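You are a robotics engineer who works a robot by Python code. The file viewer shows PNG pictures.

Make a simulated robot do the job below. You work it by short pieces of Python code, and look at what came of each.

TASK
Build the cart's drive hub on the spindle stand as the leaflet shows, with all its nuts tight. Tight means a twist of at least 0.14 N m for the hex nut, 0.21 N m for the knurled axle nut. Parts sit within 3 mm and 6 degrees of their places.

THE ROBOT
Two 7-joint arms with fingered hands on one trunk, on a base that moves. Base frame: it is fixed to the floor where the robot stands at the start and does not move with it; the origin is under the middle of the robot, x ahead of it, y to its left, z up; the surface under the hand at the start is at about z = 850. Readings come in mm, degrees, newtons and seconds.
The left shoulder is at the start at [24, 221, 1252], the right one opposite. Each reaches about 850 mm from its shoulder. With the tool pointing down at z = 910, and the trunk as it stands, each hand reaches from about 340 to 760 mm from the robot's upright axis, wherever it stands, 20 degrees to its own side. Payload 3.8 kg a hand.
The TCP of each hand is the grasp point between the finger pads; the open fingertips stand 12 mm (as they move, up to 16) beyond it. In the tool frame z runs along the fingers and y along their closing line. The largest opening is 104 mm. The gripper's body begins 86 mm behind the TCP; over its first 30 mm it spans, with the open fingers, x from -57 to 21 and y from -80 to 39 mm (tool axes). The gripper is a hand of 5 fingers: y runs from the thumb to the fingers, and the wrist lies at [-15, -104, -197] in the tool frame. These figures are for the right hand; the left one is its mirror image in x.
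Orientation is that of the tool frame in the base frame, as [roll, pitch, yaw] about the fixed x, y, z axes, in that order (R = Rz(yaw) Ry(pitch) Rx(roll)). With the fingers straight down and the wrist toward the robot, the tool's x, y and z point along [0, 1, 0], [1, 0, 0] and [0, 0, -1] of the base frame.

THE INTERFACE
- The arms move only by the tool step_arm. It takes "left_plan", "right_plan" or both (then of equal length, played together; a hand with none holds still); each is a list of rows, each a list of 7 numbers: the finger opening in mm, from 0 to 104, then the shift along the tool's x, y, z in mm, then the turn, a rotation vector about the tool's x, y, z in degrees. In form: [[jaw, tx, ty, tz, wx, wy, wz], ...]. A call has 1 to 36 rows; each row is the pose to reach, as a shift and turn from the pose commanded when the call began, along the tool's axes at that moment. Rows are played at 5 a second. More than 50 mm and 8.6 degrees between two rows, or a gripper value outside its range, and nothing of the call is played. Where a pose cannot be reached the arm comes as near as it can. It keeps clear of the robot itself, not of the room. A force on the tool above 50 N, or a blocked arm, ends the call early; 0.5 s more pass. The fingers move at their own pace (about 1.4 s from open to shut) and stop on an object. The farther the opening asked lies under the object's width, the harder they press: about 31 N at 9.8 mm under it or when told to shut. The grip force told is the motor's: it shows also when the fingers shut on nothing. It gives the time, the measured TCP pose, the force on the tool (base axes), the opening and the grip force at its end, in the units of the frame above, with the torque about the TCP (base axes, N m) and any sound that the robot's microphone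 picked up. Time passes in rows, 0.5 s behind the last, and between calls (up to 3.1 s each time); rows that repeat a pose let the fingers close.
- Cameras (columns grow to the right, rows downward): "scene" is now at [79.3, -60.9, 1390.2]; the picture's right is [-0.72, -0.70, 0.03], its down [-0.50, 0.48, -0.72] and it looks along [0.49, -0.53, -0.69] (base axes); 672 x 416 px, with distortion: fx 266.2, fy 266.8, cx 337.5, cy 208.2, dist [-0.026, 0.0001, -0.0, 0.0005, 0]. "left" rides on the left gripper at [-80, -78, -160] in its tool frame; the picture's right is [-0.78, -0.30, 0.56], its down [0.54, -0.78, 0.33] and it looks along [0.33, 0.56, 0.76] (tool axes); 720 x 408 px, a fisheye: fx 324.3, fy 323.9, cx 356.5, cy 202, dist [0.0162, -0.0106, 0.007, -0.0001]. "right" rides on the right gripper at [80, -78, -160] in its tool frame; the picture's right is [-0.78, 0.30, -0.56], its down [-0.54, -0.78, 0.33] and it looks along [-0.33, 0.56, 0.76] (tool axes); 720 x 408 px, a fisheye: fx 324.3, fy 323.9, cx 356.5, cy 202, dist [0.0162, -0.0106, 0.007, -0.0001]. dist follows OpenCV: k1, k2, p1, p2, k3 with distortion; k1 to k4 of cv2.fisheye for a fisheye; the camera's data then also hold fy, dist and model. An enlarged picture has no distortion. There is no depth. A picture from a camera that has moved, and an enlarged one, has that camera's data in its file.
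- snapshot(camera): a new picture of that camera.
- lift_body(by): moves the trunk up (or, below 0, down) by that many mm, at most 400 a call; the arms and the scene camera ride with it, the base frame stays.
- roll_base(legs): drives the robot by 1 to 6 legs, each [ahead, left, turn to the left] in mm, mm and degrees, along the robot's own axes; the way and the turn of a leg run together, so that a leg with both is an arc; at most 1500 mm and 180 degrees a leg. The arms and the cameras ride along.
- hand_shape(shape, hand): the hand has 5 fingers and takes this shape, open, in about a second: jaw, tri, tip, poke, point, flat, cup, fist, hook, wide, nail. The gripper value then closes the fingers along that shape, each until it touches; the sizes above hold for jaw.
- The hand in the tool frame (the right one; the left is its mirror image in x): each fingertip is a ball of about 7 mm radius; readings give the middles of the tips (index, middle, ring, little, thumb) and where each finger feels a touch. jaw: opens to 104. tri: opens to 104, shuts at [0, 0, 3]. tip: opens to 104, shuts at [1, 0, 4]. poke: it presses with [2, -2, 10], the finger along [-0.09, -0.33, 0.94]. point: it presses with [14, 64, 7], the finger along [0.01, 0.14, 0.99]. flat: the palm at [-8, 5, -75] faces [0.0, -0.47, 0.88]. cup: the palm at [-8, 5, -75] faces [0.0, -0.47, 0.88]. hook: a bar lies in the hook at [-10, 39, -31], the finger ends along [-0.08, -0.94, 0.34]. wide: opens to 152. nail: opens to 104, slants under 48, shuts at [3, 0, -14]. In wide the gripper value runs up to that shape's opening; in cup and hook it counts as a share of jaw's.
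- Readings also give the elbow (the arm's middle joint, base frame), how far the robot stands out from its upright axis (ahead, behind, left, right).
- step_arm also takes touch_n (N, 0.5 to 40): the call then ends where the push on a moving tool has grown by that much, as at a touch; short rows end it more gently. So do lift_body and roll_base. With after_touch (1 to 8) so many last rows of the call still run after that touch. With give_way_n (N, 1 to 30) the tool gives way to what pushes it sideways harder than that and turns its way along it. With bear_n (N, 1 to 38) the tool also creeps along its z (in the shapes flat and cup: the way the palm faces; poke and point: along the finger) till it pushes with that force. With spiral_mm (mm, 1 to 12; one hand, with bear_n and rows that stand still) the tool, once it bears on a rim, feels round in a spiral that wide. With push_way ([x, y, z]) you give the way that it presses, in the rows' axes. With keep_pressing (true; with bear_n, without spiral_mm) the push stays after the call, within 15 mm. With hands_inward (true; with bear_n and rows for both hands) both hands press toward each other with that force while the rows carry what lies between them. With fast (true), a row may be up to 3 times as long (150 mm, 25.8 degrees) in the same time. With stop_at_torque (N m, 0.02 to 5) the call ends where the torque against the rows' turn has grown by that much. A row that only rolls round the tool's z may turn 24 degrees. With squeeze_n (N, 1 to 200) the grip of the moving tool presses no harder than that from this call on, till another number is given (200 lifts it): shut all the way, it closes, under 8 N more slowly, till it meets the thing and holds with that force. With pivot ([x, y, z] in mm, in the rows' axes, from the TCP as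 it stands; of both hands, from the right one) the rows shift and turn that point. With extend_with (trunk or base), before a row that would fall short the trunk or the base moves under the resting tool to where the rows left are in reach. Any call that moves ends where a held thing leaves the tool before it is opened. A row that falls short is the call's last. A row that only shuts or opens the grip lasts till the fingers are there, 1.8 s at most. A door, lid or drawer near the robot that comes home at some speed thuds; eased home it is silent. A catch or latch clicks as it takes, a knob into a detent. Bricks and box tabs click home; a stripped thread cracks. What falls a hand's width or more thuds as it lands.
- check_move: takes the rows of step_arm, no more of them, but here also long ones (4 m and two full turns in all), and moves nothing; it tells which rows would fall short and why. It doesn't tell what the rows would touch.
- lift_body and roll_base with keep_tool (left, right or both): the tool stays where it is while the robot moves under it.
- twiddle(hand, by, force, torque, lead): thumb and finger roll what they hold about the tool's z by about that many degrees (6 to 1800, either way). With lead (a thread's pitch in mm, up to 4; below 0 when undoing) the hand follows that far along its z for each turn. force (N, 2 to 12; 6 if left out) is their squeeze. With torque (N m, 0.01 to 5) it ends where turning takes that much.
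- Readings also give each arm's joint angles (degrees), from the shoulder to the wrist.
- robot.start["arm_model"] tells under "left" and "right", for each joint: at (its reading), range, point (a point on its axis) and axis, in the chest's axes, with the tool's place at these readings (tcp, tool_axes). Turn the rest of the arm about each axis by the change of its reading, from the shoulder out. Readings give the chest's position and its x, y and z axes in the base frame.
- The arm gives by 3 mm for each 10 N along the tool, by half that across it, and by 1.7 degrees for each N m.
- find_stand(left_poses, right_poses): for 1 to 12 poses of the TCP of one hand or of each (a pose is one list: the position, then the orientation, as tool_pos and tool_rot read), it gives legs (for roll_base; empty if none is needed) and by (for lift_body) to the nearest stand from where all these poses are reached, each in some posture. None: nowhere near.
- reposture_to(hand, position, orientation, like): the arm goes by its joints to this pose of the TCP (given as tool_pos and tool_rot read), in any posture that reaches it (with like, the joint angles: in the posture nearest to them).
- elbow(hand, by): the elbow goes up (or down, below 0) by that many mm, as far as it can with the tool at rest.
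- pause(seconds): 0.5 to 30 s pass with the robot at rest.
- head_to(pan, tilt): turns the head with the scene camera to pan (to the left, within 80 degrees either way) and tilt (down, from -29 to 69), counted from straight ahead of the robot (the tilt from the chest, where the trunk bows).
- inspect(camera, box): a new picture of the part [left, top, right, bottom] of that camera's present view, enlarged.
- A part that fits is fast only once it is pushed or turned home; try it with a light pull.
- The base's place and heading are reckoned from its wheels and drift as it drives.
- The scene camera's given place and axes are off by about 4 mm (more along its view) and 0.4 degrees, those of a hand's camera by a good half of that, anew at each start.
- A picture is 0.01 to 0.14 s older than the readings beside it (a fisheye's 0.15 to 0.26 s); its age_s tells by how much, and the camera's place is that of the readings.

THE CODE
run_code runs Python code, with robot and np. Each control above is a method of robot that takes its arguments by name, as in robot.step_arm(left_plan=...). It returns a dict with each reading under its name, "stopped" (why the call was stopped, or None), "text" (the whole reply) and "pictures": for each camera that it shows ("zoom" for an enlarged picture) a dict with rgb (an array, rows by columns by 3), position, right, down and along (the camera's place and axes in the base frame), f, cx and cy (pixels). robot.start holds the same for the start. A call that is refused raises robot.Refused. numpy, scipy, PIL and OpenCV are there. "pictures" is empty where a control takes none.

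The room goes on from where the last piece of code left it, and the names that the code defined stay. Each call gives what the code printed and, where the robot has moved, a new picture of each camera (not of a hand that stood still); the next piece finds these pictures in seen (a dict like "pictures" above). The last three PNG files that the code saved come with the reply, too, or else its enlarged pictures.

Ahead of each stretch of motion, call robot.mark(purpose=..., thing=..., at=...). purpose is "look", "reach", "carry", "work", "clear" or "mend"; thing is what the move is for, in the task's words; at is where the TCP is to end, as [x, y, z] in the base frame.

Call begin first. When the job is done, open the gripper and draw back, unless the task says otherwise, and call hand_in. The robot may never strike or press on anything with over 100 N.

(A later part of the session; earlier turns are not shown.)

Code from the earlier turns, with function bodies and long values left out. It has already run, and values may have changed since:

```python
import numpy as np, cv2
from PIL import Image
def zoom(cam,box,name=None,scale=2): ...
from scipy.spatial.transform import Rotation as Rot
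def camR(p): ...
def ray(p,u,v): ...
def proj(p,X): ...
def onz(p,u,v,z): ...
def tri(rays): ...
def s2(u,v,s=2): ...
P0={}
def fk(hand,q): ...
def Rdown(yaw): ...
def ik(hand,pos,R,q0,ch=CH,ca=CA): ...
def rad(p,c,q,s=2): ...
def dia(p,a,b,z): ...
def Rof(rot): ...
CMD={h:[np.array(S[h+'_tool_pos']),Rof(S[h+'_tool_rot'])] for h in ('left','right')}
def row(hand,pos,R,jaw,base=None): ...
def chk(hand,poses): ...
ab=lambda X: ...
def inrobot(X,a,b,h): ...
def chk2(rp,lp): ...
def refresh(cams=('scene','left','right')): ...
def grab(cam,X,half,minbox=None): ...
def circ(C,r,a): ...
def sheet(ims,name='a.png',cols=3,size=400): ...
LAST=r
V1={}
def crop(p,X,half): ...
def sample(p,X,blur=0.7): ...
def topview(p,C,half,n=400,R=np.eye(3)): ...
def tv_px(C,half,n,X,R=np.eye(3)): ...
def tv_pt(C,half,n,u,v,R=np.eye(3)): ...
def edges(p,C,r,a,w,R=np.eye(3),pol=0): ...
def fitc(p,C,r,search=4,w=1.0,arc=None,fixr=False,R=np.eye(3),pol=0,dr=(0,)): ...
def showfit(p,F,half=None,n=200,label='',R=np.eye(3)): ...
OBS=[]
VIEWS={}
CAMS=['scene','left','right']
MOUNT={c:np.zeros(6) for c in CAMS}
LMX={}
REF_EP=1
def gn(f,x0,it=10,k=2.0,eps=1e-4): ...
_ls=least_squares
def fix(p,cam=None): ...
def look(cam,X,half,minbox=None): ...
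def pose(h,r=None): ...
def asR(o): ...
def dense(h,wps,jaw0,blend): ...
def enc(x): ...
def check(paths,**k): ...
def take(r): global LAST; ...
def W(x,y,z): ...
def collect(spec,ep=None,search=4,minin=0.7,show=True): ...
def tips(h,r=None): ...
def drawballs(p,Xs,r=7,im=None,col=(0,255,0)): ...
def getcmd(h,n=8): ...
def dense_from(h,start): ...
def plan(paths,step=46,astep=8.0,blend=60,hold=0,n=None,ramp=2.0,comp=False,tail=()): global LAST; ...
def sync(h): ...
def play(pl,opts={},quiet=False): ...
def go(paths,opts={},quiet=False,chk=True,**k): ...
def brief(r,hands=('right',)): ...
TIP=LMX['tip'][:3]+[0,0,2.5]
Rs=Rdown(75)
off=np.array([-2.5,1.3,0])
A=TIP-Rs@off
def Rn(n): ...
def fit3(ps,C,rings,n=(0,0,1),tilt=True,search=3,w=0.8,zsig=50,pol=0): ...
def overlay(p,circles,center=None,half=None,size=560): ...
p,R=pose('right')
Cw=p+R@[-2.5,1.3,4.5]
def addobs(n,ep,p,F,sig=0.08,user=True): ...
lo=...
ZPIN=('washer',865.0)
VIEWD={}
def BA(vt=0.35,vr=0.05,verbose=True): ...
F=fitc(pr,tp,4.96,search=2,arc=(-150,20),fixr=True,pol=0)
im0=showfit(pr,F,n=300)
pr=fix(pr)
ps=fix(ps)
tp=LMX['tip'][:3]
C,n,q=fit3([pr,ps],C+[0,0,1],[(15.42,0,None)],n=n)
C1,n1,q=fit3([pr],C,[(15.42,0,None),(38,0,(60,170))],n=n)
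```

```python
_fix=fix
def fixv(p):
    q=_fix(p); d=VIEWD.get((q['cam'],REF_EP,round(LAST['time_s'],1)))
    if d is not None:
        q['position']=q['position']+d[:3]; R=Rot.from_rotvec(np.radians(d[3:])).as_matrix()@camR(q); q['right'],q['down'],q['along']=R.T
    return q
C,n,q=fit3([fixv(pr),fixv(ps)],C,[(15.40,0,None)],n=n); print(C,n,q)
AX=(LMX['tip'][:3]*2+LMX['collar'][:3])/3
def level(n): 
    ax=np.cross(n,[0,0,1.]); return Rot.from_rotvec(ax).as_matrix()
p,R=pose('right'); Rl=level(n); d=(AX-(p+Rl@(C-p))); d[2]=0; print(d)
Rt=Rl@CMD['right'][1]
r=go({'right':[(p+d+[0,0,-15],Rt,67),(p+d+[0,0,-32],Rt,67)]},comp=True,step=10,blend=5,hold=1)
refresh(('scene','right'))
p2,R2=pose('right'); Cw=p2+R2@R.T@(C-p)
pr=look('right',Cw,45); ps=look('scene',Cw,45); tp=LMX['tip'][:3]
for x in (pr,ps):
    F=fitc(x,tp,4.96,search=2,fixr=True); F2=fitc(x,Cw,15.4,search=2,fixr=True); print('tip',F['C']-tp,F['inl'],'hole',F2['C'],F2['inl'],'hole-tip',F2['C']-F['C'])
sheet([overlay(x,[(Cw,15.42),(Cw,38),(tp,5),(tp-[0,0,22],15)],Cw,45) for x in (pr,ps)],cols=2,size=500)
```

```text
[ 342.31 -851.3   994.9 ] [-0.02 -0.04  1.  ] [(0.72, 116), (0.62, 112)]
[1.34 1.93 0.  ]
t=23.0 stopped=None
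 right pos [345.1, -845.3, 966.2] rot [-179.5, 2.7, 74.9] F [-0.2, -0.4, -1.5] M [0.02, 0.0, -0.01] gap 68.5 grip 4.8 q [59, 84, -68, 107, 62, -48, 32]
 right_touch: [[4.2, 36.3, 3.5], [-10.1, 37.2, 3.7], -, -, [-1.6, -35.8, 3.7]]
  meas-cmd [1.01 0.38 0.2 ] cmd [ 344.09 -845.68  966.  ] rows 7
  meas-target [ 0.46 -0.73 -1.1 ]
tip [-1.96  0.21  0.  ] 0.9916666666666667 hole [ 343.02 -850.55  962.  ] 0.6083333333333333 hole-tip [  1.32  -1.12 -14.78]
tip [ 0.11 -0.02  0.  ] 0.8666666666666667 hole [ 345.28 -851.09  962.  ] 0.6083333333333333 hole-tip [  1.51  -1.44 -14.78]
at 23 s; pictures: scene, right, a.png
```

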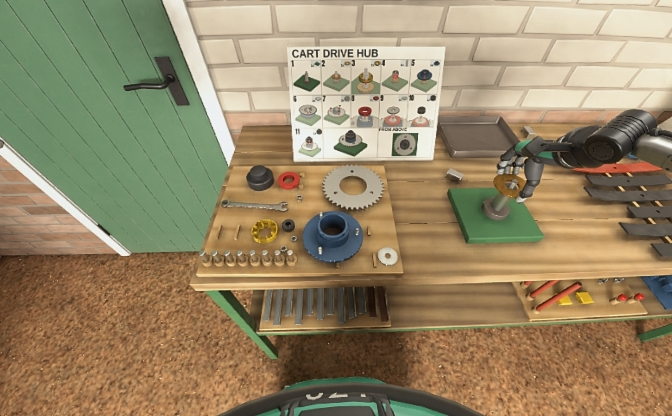

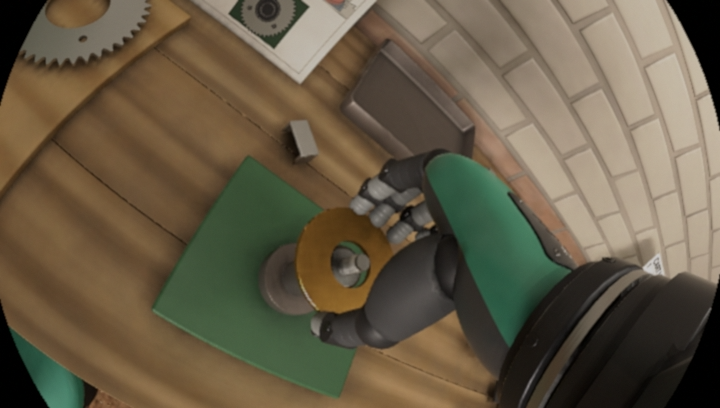

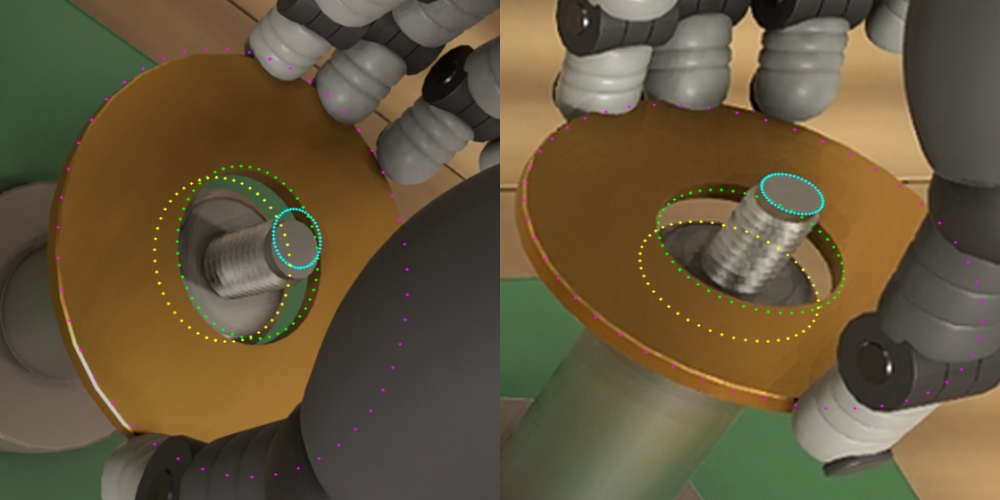

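```python
p,R=CMD['right']; d=np.array([-1.6,1.3,0])
r=go({'right':[(p+d+[0,0,-2.5],R,67),(p+d+[0,0,-62],R,67)]},step=5,blend=1,ramp=3,opts=dict(touch_n=4))
refresh(('scene','right'))
p2,R2=pose('right'); Cw=np.r_[AX[:2],p2[2]-4.3]
pr=look('right',Cw,55); ps=look('scene',Cw,55)
sheet([overlay(x,[(Cw,15.42),(Cw,38),(tp,5),(tp-[0,0,22],15)],Cw+[0,0,15],65) for x in (pr,ps)],cols=2,size=500)
```

```text
t=24.3 stopped=stopped in row 4 (right hand): the held thing left the tool; the commanded pose is now the measured one
 right pos [344.5, -843.4, 962.4] rot [-179.5, 2.7, 74.9] F [1.2, -0.1, -0.4] M [-0.03, 0.02, -0.01] gap 68.4 grip 0.1 q [58, 84, -68, 107, 62, -47, 32]
 right_touch: [-, [-10.1, 35.9, 0.9], -, -, -]
  meas-cmd [ 0.88  0.83 -0.32] cmd [ 343.62 -844.23  962.72] rows 16
  meas-target [ 2.01  0.98 58.4 ]
at 24 s; pictures: scene, right, a.png
```

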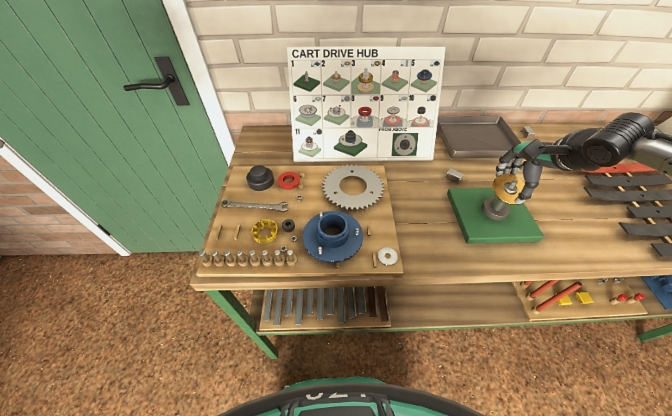

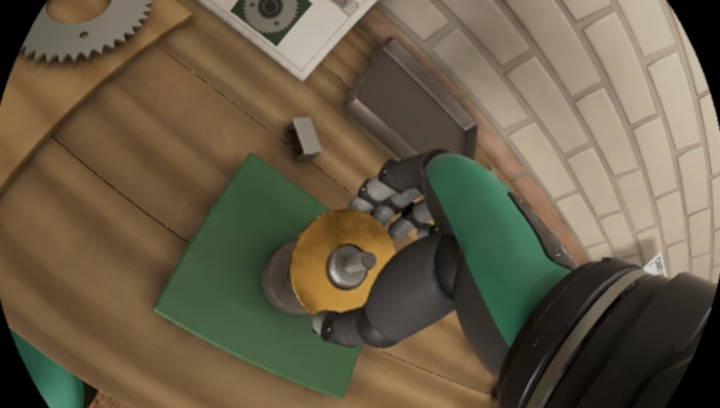

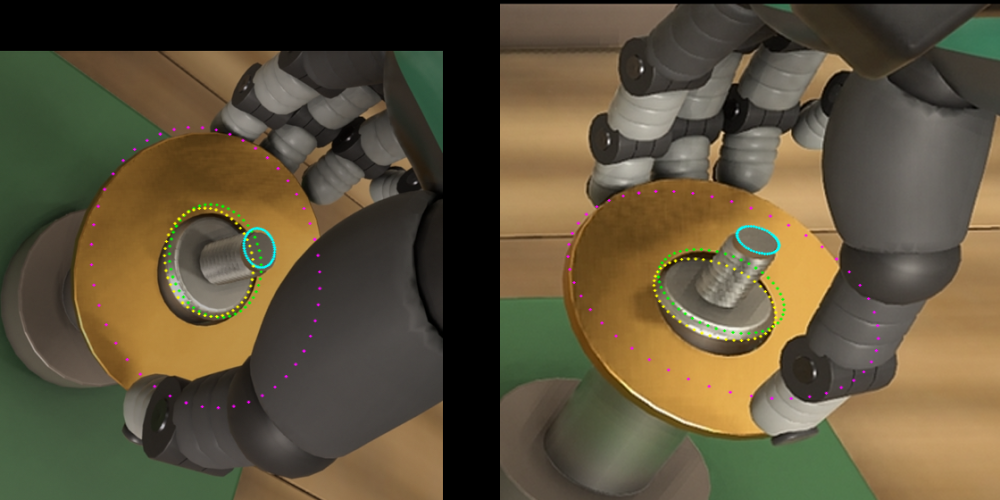

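```python
pr=look('right',Cw,45); ps=look('scene',Cw,45)
best=[]
for nx,ny in [(-.25,.1),(-.15,.25),(-.25,.25),(-.3,0),(-.1,.15)]:
    for z in (953,956):
        try:
            C,n,q=fit3([pr,ps],np.r_[AX[:2],z],[(38,0,None),(15.4,0,None)],n=np.array([nx,ny,1])/np.linalg.norm([nx,ny,1]),search=3,w=1.5)
            best.append((sum(a*b for a,b in q),C,n,q))
        except Exception as e: pass
best.sort(key=lambda a:-a[0]); 
for b in best[:3]: print(b)
_,C,n,q=best[0]; print(np.degrees(np.arccos(n[2])),C-AX); print(tips('right'))
sheet([overlay(x,[(C,15.42,n),(C,38,n),(tp,5),(tp-[0,0,22],15)],C,45,700) for x in (pr,ps)],cols=2,size=700)
```

```text
(207.04, array([ 341.54, -849.93,  953.85]), array([-0.27,  0.12,  0.96]), [(0.64, 76), (0.9, 105), (0.45, 88), (0.3, 81)])
(193.7, array([ 341.48, -849.81,  954.08]), array([-0.27,  0.11,  0.96]), [(0.67, 75), (0.94, 105), (0.38, 86), (0.17, 71)])
(192.13, array([ 341.49, -849.82,  954.07]), array([-0.27,  0.12,  0.96]), [(0.61, 76), (0.95, 105), (0.37, 86), (0.2, 71)])
16.873834089147287 [-2.01 -0.4   6.27]
[[ 384.91 -848.59  958.28]
 [ 381.23 -865.26  957.68]
 [ 377.37 -879.77  964.09]
 [ 375.06 -895.58  975.84]
 [ 305.27 -832.84  959.75]]
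at 24 s; pictures: a.png
```

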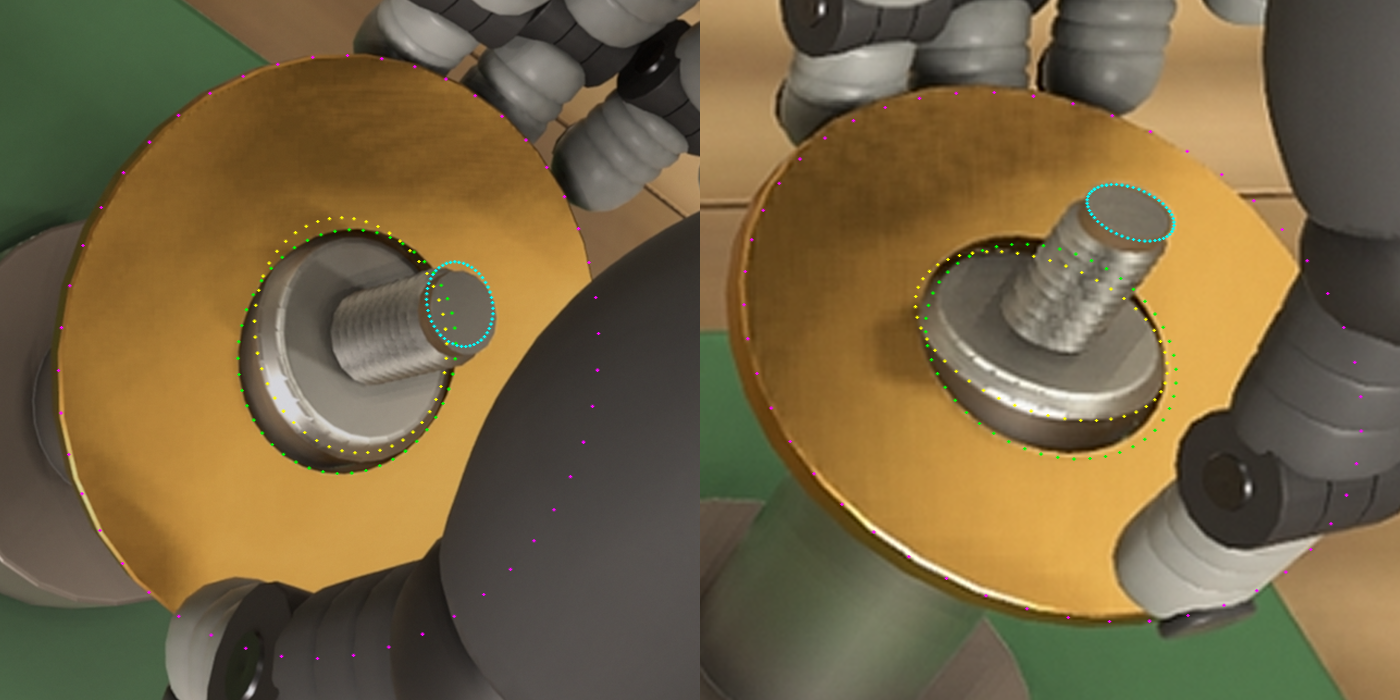

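```python
robot.mark(purpose='mend',thing='bronze thrust washer, tilted on the spindle',at=pose('right')[0].tolist())
r=play({'right_plan':[[86,0,0,0,0,0,0],[86,0,0,0,0,0,0]]})
refresh(('scene','right'))
pr=look('right',Cw-[0,0,30],65); ps=look('scene',Cw-[0,0,30],65)
sheet([overlay(x,[(tp,5)],Cw-[0,0,30],75,500) for x in (pr,ps)],cols=2,size=500)
```

```text
t=25.0 stopped=None
 right pos [344.6, -843.2, 962.8] rot [-179.5, 2.7, 74.9] F [0.1, 0.5, 0.5] M [-0.01, -0.04, 0.03] gap 87.8 grip 0.1 q [58, 84, -68, 107, 62, -47, 32]
 left_mean force: [-0.05, -0.05, -0.3] | right_mean force: [0.17, -0.1, 0.01]
  meas-cmd [0.98 1.03 0.08] cmd [ 343.62 -844.23  962.72] rows 2
at 25 s; pictures: scene, right, a.png
```

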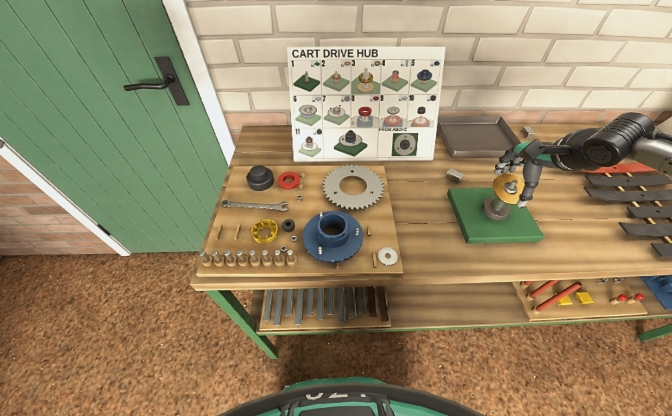

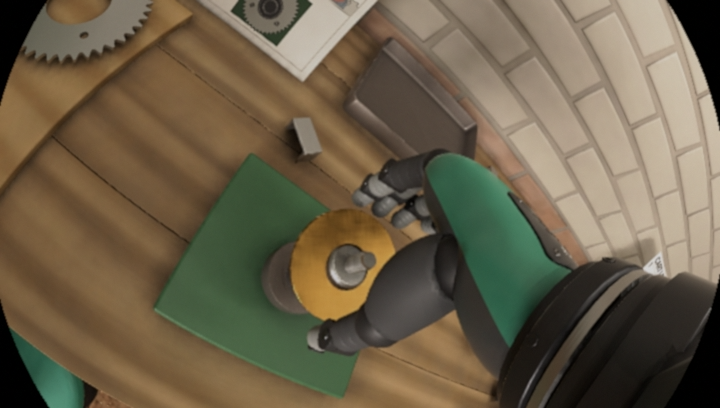

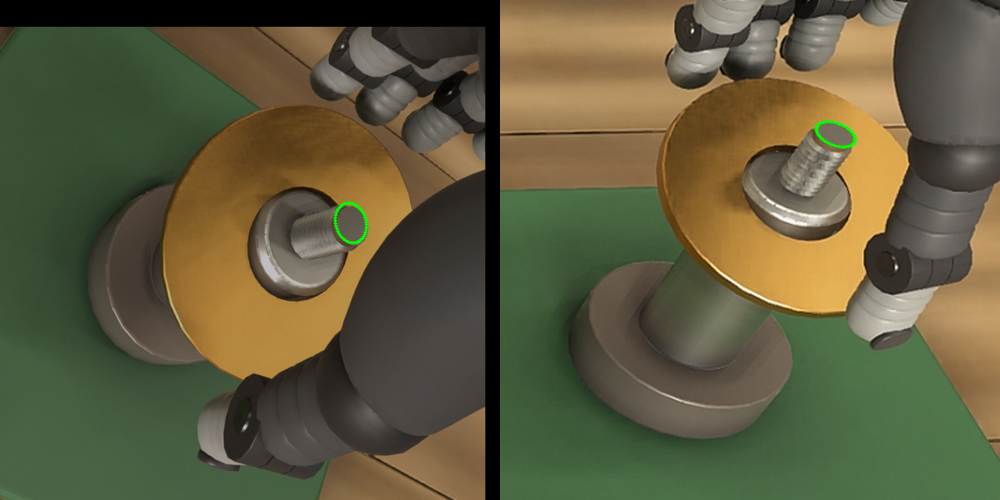

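```python
p,R=CMD['right']; Rs=Rdown(75); yh=Rs[:,1]
r=go({'right':[(p+[0,0,19],Rs,88),(p-19*yh+[0,0,19],Rs,88),(p-19*yh+[0,0,16],Rs,88)]},step=12,blend=4,ramp=1)
p=CMD['right'][0]
r=go({'right':[([p[0],p[1],966],Rs,88)]},step=3,ramp=1,hold=1,opts=dict(touch_n=5))
refresh(('scene','right'))
pr=look('right',Cw-[0,0,30],65); ps=look('scene',Cw-[0,0,30],65)
sheet([overlay(x,[(tp,5)],Cw-[0,0,30],75,500) for x in (pr,ps)],cols=2,size=500)
```

```text
t=26.5 stopped=None
 right pos [325.3, -838.7, 980.1] rot [179.8, 0.1, 74.8] F [0.0, 1.4, 0.0] M [-0.01, -0.01, 0.0] gap 89.1 grip 0.1 q [58, 90, -68, 112, 66, -45, 32]
  meas-cmd [0.03 0.61 1.38] cmd [ 325.27 -839.31  978.72] rows 5
  meas-target [0.03 0.61 1.38]
t=28.2 stopped=None
 right pos [324.4, -838.9, 966.1] rot [179.8, 0.0, 74.8] F [0.2, -0.8, 0.8] M [-0.02, 0.03, 0.0] gap 89.0 grip 0.1 q [56, 89, -68, 111, 65, -43, 33]
  meas-cmd [-0.87  0.41  0.1 ] cmd [ 325.27 -839.31  966.  ] rows 7
  meas-target [-0.87  0.41  0.1 ]
at 28 s; pictures: scene, right, a.png
```

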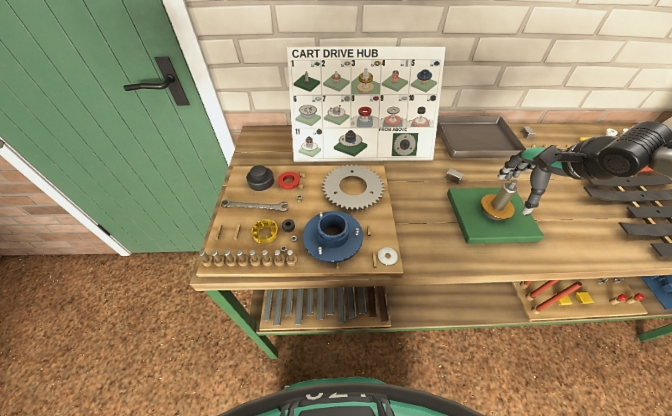

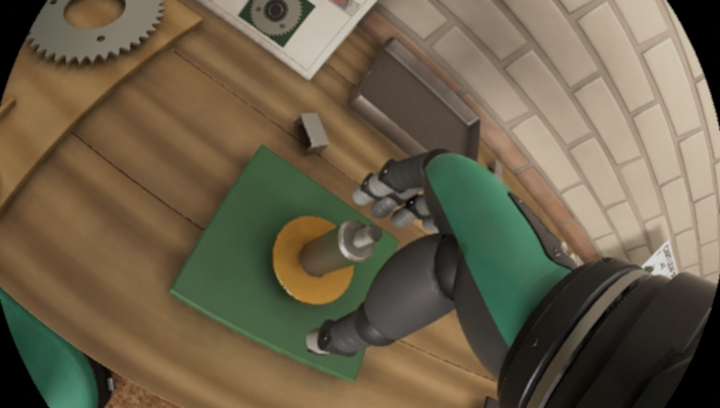

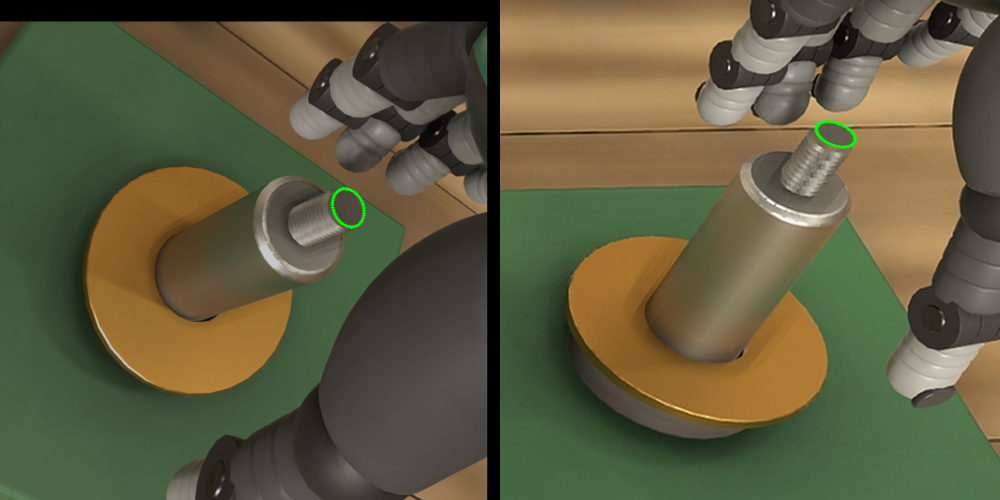

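```python
ims=collect({'right':['tip','sprk','sh2','sh3'],'scene':['tip','hub','washer','red','knurl','sh1']},minin=0.6)
s,ix=BA()
tp=LMX['tip'][:3]; AX=(tp*2+LMX['collar'][:3])/3
pr=fixv(look('right',tp-[0,0,50],50)); ps=fixv(look('scene',tp-[0,0,50],50))
C,n,q=fit3([pr,ps],np.r_[AX[:2],893.2],[(38,0,None)],search=1.5); print('washer',C,n,q,'axis',AX)
pr2=fixv(look('right',tp-[0,0,15],20,30)); ps2=fixv(look('scene',tp-[0,0,15],20))
for x in (pr2,ps2):
    for r0,z in ((13.3,956.8),(15,955.3)):
        F=fitc(x,np.r_[tp[:2],z],r0,search=0,w=0.8,arc=(30,210)); print(r0,F['C']-tp,F['r'],F['inl'])
CG=np.array([461.5,-305.5,873.]); pc=look('scene',CG,40); pl=look('left',CG,40)
sheet([overlay(pr2,[(np.r_[tp[:2],956.8],13.3),(np.r_[tp[:2],955.3],15)],tp-[0,0,15],22),overlay(ps2,[(np.r_[tp[:2],956.8],13.3),(np.r_[tp[:2],955.3],15)],tp-[0,0,15],22),topview(pc,CG,40,500),topview(pl,CG,40,500)],cols=4,size=400)
```

```text
right tip d [ 0.32 -0.26] dr 0.02 inl 0.84 
right sprk d [0.2  0.57] dr 0.06 inl 0.84 
right sh2 none
right sh3 d [0.17 0.5 ] dr 0.04 inl 0.99 
scene tip d [0.16 0.03] dr -0.04 inl 0.81 
scene hub d [0.01 0.07] dr 0.01 inl 0.96 
scene washer d [ 0.05 -0.05] dr 0.02 inl 0.95 
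scene red d [ 0.02 -0.13] dr 0.04 inl 0.81 
scene knurl d [ 0.07 -0.01] dr 0.04 inl 0.92 
scene sh1 d [0.11 0.08] dr 0.01 inl 0.87 
cost 41.3 obs 92 rms mm 0.071 worst [('collar', ('scene', 1), 0.23, 0.21), ('collar', ('left', 1), 0.16, -0.22), ('hub', ('right', 0), 0.15, 0.02)]
scene [-2.86 -0.23 -0.97 -0.02  0.13  0.12] +- [0.61 0.7  0.39 0.05 0.04 0.03]
left [ 0.53 -0.7  -4.87 -0.4  -0.11  0.02] +- [0.56 0.7  0.5  0.05 0.05 0.05]
right [ 0.79 -0.87 -6.65 -0.03 -0.1   0.09] +- [0.57 0.58 0.41 0.06 0.05 0.04]
('right', 0) [ 0.05  0.11 -0.   -0.03  0.03 -0.05]
('right', 1) [ 0.23  0.45 -0.04  0.05 -0.01  0.05]
('right', 1) [ 0.39  0.05  0.15  0.02 -0.04 -0.04]
('right', 1) [-0.57 -0.01 -0.44  0.01  0.04  0.01]
('right', 1) [-0.23 -0.8   0.93 -0.06 -0.    0.08]
('right', 1) [ 0.01 -0.02 -0.27  0.   -0.   -0.04]
washer [ 342.83 -849.49  893.15] [ 0.01 -0.01  1.  ] [(0.66, 96), (0.52, 98)] axis [ 343.51 -849.44  947.65]
13.3 [ -0.57   0.51 -20.05] 12.871572535447763 0.83
15 [ -0.4    0.48 -21.55] 14.90088577667807 0.99
13.3 [  0.18  -0.45 -20.05] 13.08871233645059 0.76
15 [ -0.51   0.79 -21.55] 14.906758292721308 0.69
at 28 s; pictures: a.png
```

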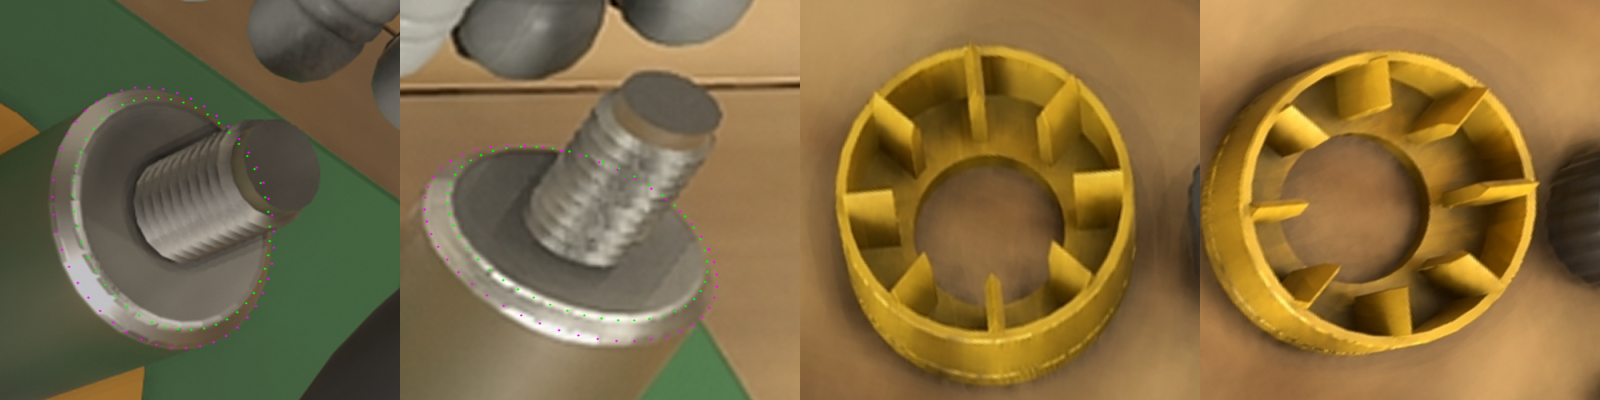

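```python
refresh(('left',))
ims=collect({'left':['knurl','red','hub','sh2','sh1']},minin=0.6); s,ix=BA(verbose=False)
pc=fixv(look('scene',CG,40)); pl=fixv(look('left',CG,36,30))
def trifit(ps,C,r,arcs=None,search=3,w=0.8,it=3,pol=0,dr=(0,)):
    C=np.array(C,float)
    for i in range(it):
        Fs=[fitc(p,C,r,search=search if i==0 else 0.8,w=w,arc=arcs[k] if arcs else None,pol=pol,dr=dr) for k,p in enumerate(ps)]
        rs=[(p['position'],(F['C']-p['position'])/np.linalg.norm(F['C']-p['position'])) for p,F in zip(ps,Fs)]
        C,e=tri(rs); r=np.mean([F['r'] for F in Fs])
    return C,[round(F['r'],2) for F in Fs],e,[round(F['inl'],2) for F in Fs]
print('floor hole',trifit([pc,pl],[461.5,-305.5,865],15.6,arcs=[(-80,80),(-150,0)],search=4))
print('rim out',trifit([pc,pl],[461,-305.5,875],29.7,search=4))
print('rim in',trifit([pc,pl],[461,-305.5,875],27.9,search=1))
sheet([overlay(x,[],CG-[0,0,4],36,700) for x in (pc,pl)],cols=2,size=700)
```

```text
left knurl d [0.55 0.72] dr -0.18 inl 0.73 
left red d [0.23 0.78] dr -0.03 inl 0.92 
left hub d [0.65 1.19] dr -0.11 inl 0.62 
left sh2 d [0.55 0.77] dr -0.12 inl 0.63 
left sh1 none
cost 43.0 obs 96 rms mm 0.073 worst [('collar', ('scene', 1), 0.23, 0.21), ('collar', ('left', 1), 0.17, -0.22), ('hub', ('right', 0), 0.16, 0.02)]
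floor hole (array([ 461.  , -302.67,  865.03]), [np.float64(15.5), np.float64(15.4)], [0.1, 0.1], [np.float64(0.96), np.float64(0.99)])
rim out (array([ 460.91, -302.67,  874.73]), [np.float64(29.66), np.float64(29.59)], [0.1, 0.1], [np.float64(0.84), np.float64(0.82)])
rim in (array([ 460.83, -303.85,  874.91]), [np.float64(28.74), np.float64(28.46)], [0.1, 0.1], [np.float64(0.52), np.float64(0.55)])
at 28 s; pictures: a.png
```

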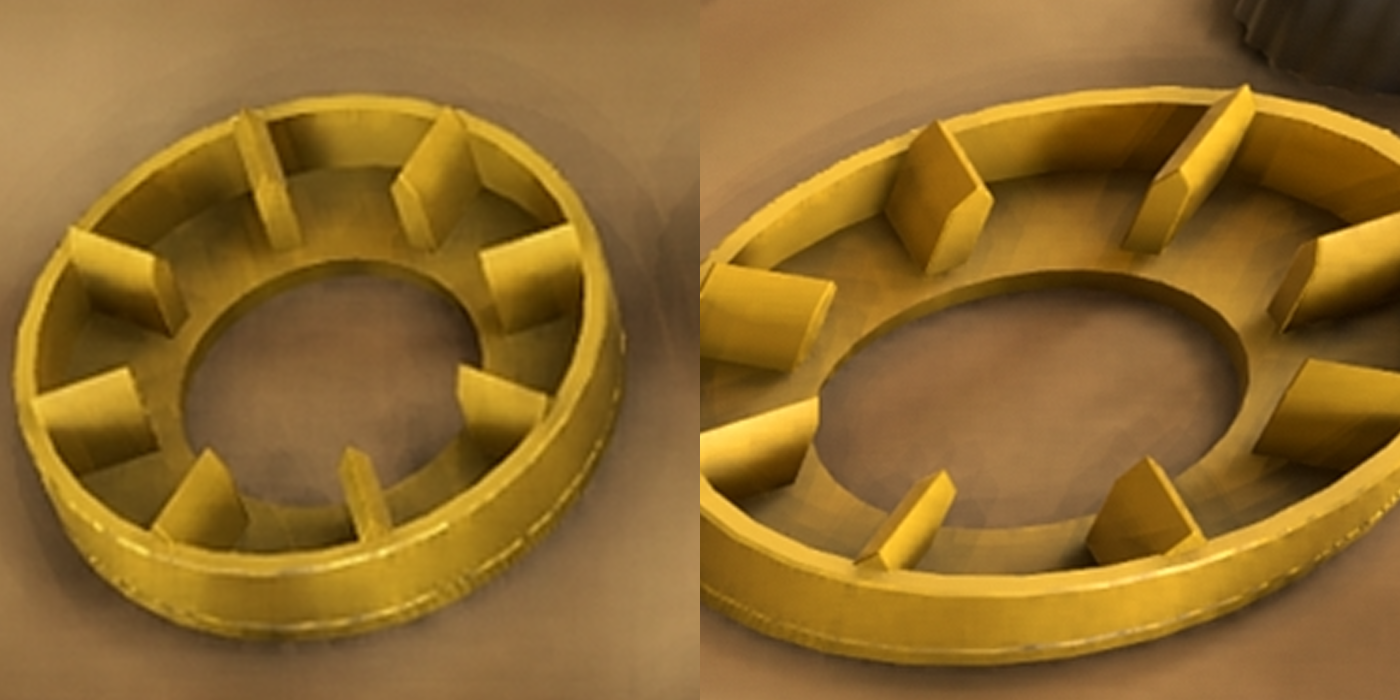

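```python
CG=np.array([460.95,-302.67,865.0]); Rg=Rdown(97); G=CG+2.5*Rg[:,0]
robot.mark(purpose='reach',thing='roller cage',at=[G[0],G[1],875])
p=CMD['right'][0]
r=go({'right':[([p[0],p[1],1020],75,86),(W(470,-100,1000),85,80),([G[0],G[1],965],97,74),([G[0],G[1],897],97,74)]},blend=[22,150,40],ramp=2.5,hold=1)
refresh(('scene','right'))
pr=look('right',CG,40)
F=fitc(pr,CG,15.45,search=3,fixr=True); F2=fitc(pr,CG+[0,0,9.75],29.62,search=3,fixr=True); print(F['C']-CG,F['inl'],F2['C']-CG,F2['inl'])
sheet([overlay(pr,[(F['C'],15.45),(F2['C'],29.6)],CG,50)],cols=1,size=500)
```

```text
t=32.3 stopped=None
 right pos [461.1, -300.2, 897.7] rot [179.9, 0.1, 96.9] F [-0.8, 0.4, -0.4] M [0.0, 0.0, 0.0] gap 76.4 grip 0.0 q [63, 6, -85, 86, 28, -71, 63]
  meas-cmd [ 0.45 -0.01  0.7 ] cmd [ 460.65 -300.19  897.  ] rows 18
  meas-target [ 0.45 -0.01  0.7 ]
[-1.76  0.12  0.  ] 0.7666666666666667 [-2.    0.14  9.75] 0.6083333333333333
at 32 s; pictures: scene, right, a.png
```

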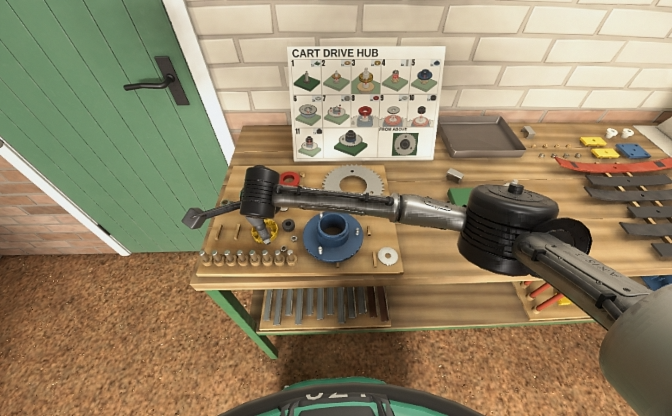

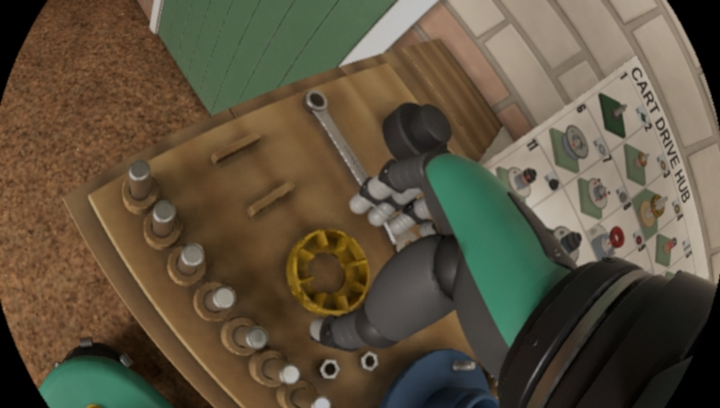

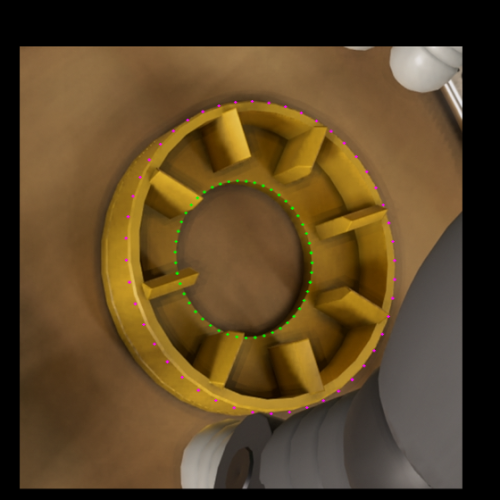

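```python
RV=[look('right',np.array([426,-172,898])+k*np.array([-56.5,-174,0])/7,12,30) for k in range(8)]
NV={k:look('right',np.r_[P0[k][:2]+[-5,6],868],14,30) for k in ('nutB','nutC')}
G2=np.r_[(F['C'][:2]+F2['C'][:2])/2,0]+2.5*Rg[:,0]
r=go({'right':[([G2[0],G2[1],886],97,72),([G2[0],G2[1],875.3],97,70)]},comp=True,step=8,blend=5,tail=(45,45),opts=dict(squeeze_n=18))
print(r['right_fingertips'])
```

```text
t=34.7 stopped=None
 right pos [459.0, -300.9, 875.8] rot [179.9, 0.1, 96.9] F [-0.5, -0.3, 0.1] M [0.04, 0.03, -0.03] gap 50.8 grip 18.3 q [61, 6, -86, 85, 26, -69, 64]
 left_mean force: [-0.12, -0.04, 0.08] | right_mean force: [0.08, 0.26, -0.54] | right_touch: [[4.3, 29.2, 3.2], [-9.2, 29.7, 4.3], -, -, [0.0, -27.9, 2.8]]
  meas-cmd [ 0.69 -0.85  1.2 ] cmd [ 458.31 -300.05  874.6 ] rows 7
  meas-target [ 0.24 -0.84  0.5 ]
[[6.0, 34.1, 4.3], [-10.9, 34.4, 3.7], [-27.0, 27.4, 0.1], [-43.2, 30.1, -12.6], [-0.2, -32.5, 3.1]]
at 35 s; pictures: scene, right, 314_zoom.png, 315_zoom.png, 316_zoom.png
```

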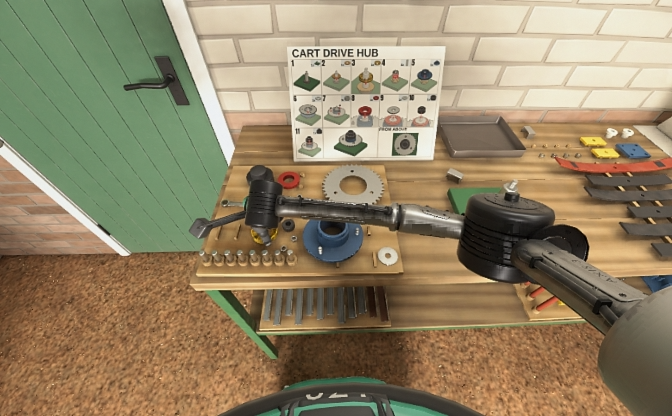

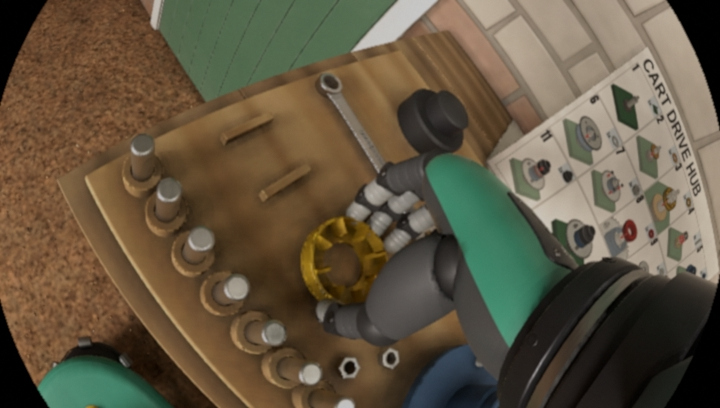

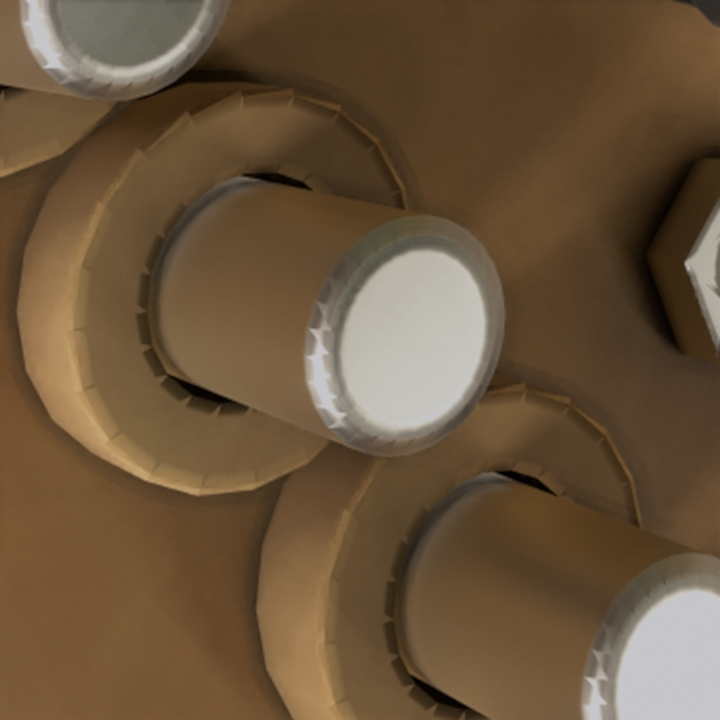

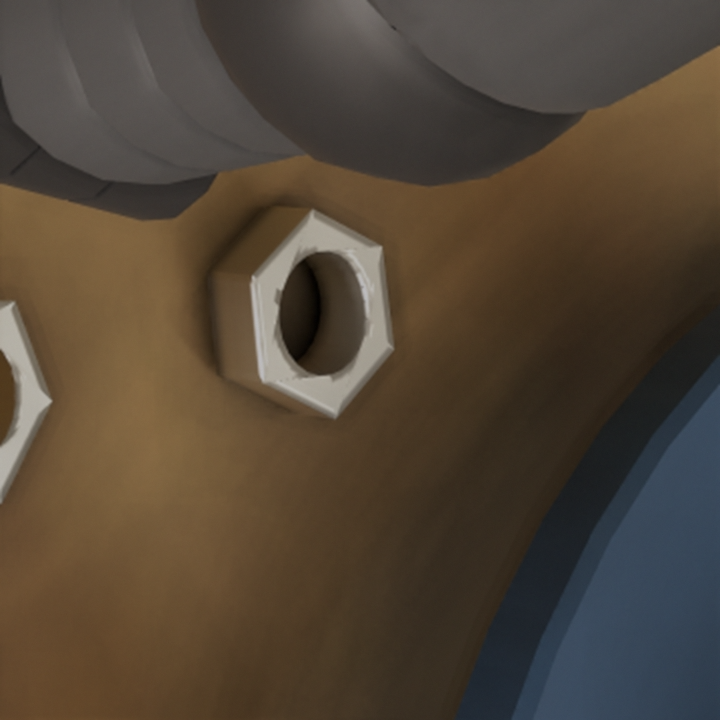

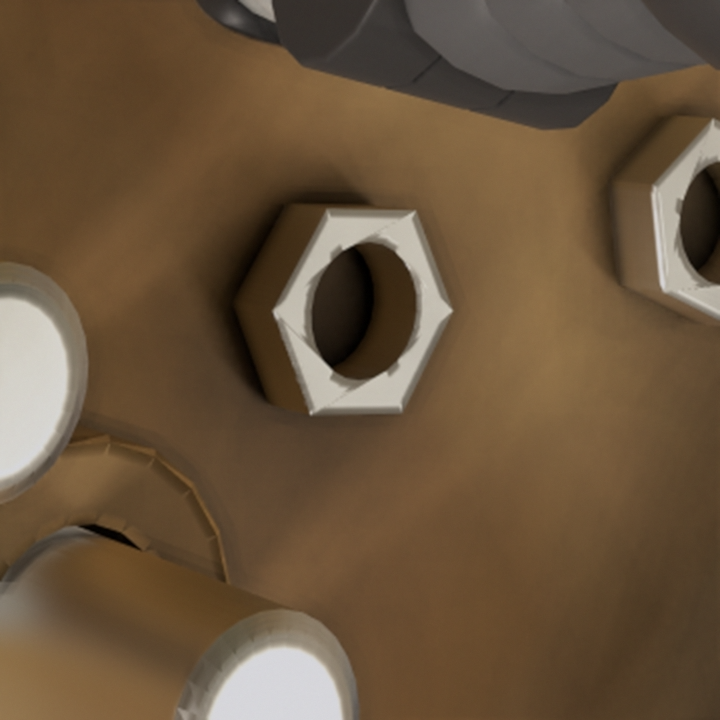

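```python
def tiny(): Image.new('RGB',(8,8)).save('a.png')
refresh(('right',)); p,R=pose('right'); Cc=p+R@[-2.5,0.8,10.8]
pr=look('right',Cc,36)
C,n,q=fit3([pr],Cc,[(15.45,0,None),(29.62,9.75,None)],search=2); CGT=R.T@(C-p); print(C,n,q,'tool',CGT)
def ribangle(ps,C,zr=11.8,show=False):
    a=np.radians(np.arange(0,45,0.5)); sc=np.zeros(len(a))
    for p in ps:
        for k in range(8):
            e=np.stack([np.cos(a+k*np.pi/4),np.sin(a+k*np.pi/4),0*a],1); t=np.stack([-e[:,1],e[:,0],0*a],1); rr=np.linspace(19,27,12)
            X=np.array(C)+[0,0,zr]+rr[None,:,None]*e[:,None,:]
            d=np.nan_to_num(sample(p,X+0.3*t[:,None,:])-sample(p,X-0.3*t[:,None,:])); sc+=np.sqrt(np.linalg.norm(d.mean(1),axis=1))
    return np.degrees(a[sc.argmax()]),sc.max()/np.median(sc)
def ribs(im,p,C,ang,center,half,size,zr=11.8):
    uv=proj(p,center)[0]; h=half*p['f']/((np.array(center)-p['position'])@p['along']); sc=size/(2*h)
    for k in range(8):
        e=np.array([np.cos(np.radians(ang+45*k)),np.sin(np.radians(ang+45*k)),0])
        for q in (proj(p,np.array(C)+[0,0,zr]+np.linspace(18,28,5)[:,None]*e)-uv)*sc+size/2: cv2.circle(im,(int(q[0]),int(q[1])),1,(255,0,0),-1)
    return im
for zr in (11,11.5,12,12.5,13): print(zr,ribangle([pr],C,zr),ribangle([pc,pl],CG,zr))
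ang=ribangle([pr],C,12)[0]
sheet([ribs(overlay(pr,[(C,15.45,n),(C+9.75*n,29.62,n)],C+[0,0,5],36,600),pr,C,ang,C+[0,0,5],36,600,12)],cols=1,size=600)
def pk(yaw,z,rr=21.5): return np.r_[AX[:2]-rr*np.array([np.cos(np.radians(yaw)),np.sin(np.radians(yaw))]),z]
for yend in (225,235,245,255,-75,-85,-95,-105):
    ys=np.linspace(85,yend,8)
    path=[(np.r_[p[:2],980],97),(W(480,-60,1020),85)]+[(pk(y,1030),y) for y in ys]+[(pk(yend,935),yend)]
    r=robot.check_move(right_plan=[row('right',a,Rdown(y),45) for a,y in path]); print(yend,r['text'].split('\n')[0][:200])
```

```text
[ 460.35 -301.94  864.33] [ 0.01 -0.01  1.  ] [(0.93, 106), (0.75, 71)] tool [-1.17  1.19 11.47]
11 (np.float64(44.5), np.float64(2.4429262151513758)) (np.float64(8.5), np.float64(2.524456061965046))
11.5 (np.float64(0.5), np.float64(2.329647792589408)) (np.float64(8.0), np.float64(2.238195392838081))
12 (np.float64(1.0), np.float64(2.3774482694673624)) (np.float64(7.0), np.float64(2.0322123869397393))
12.5 (np.float64(2.0), np.float64(2.324404041324621)) (np.float64(5.0), np.float64(2.5558273066308637))
13 (np.float64(3.0000000000000004), np.float64(2.943994789156574)) (np.float64(5.0), np.float64(3.0538449479065353))
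225 every row is in reach
235 every row is in reach
245 every row is in reach
255 right hand would fall short: row 11 (row 11: joint 6, 7 at its end (1 is at the shoulder); short by 12.0 mm and 0.0 degrees; another posture of the arm reaches the last pose; with extend_with the robo
-75 every row is in reach
-85 right hand would fall short: row 10, 11 (row 10: joint 6, 7 at its end (1 is at the shoulder); short by 2.0 mm and 17.0 degrees; another posture of the arm reaches the last pose; with extend_with the 
-95 right hand would fall short: row 10, 11 (row 10: joint 6, 7 at its end (1 is at the shoulder); short by 1.0 mm and 9.0 degrees; another posture of the arm reaches the last pose; with extend_with the r
-105 right hand would fall short: row 11 (row 11: joint 6, 7 at its end (1 is at the shoulder); short by 35.0 mm and 0.0 degrees; another posture of the arm reaches the last pose; with extend_with the robo
at 35 s; pictures: scene, a.png
```

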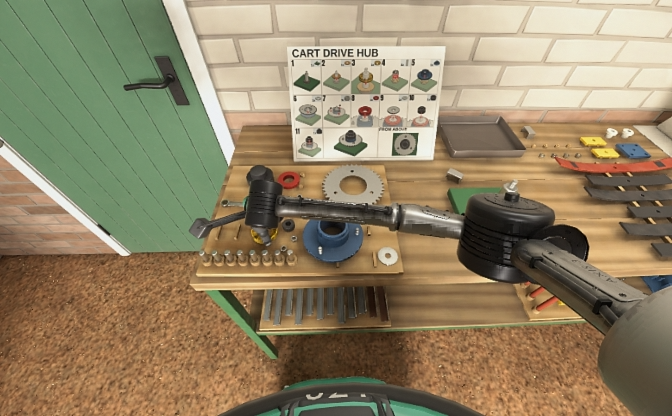

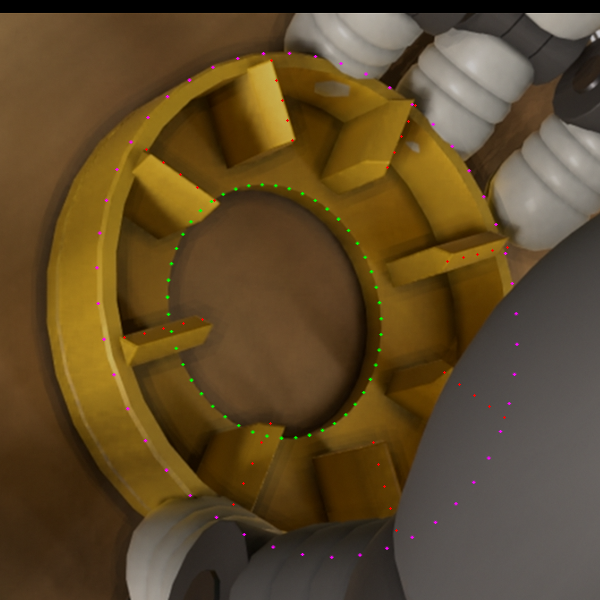

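```python
Rs=Rdown(89); A=AX-Rs@CGT
robot.mark(purpose='carry',thing='roller cage onto the spindle',at=[A[0],A[1],907])
p=CMD['right'][0]
r=go({'right':[([p[0],p[1],985],97,45),(W(480,-100,1015),92,45),([A[0],A[1],1030],89,45),([A[0],A[1],975.5],89,45)]},blend=[60,150,24],step=42,ramp=3,hold=1)
def rel_cage():
    refresh(('scene','right')); p,R=pose('right'); Cc=p+R@CGT; tp=LMX['tip'][:3]
    pr=look('right',Cc+[0,0,6],36); ps=look('scene',Cc+[0,0,6],36)
    C,n,q=fit3([pr],Cc,[(15.45,0,None),(29.62,9.75,None)],search=1); print('hand: cage',C,n,q,'tool',R.T@(C-p))
    F=fitc(pr,tp,4.96,search=3,fixr=True); print('hand: tip',F['C']-tp,F['inl'],'-> axis-cage',(F['C']-C)[:2])
    Fs=fitc(ps,C+[0,0,9.75],29.62,search=2,fixr=True); Ft=fitc(ps,tp,4.96,search=1,fixr=True); print('scene: tip',Ft['C']-tp,Ft['inl'],'rim',Fs['C'],Fs['inl'],'-> axis-cage',(Ft['C']-Fs['C'])[:2])
    sheet([overlay(pr,[(C,15.45,n),(C+9.75*n,29.62,n),(F['C'],5),(F['C']-[0,0,20.2],13)],C+[0,0,5],36),overlay(ps,[(Fs['C']-[0,0,9.75],15.45),(Fs['C'],29.62),(Ft['C'],5),(Ft['C']-[0,0,20.2],13)],C+[0,0,5],36)],cols=2,size=560)
    return (F['C']-C)[:2],(Ft['C']-Fs['C'])[:2]
d1,d2=rel_cage()
```

```text
t=39.4 stopped=None
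 right pos [342.5, -848.0, 976.2] rot [-179.9, -0.1, 89.1] F [-0.6, -0.1, -0.3] M [0.0, -0.04, -0.01] gap 49.5 grip 14.1 q [53, 86, -62, 102, 83, -43, 3]
 right_touch: [[3.8, 29.2, 4.2], [-9.4, 28.9, 4.2], -, -, [1.0, -29.1, 3.4]]
  meas-cmd [0.16 0.24 0.7 ] cmd [ 342.34 -848.24  975.5 ] rows 21
  meas-target [0.16 0.24 0.7 ]
hand: cage [ 341.19 -849.58  965.31] [ 0.02 -0.04  1.  ] [(0.84, 100), (0.73, 79)] tool [-1.62 -1.26 10.89]
hand: tip [-0.27  0.37  0.  ] 0.85 -> axis-cage [2.1  0.32]
scene: tip [0.17 0.17 0.  ] 0.7583333333333333 rim [ 341.26 -848.08  975.06] 0.3333333333333333 -> axis-cage [ 2.46 -1.39]
at 39 s; pictures: scene, right, a.png
```

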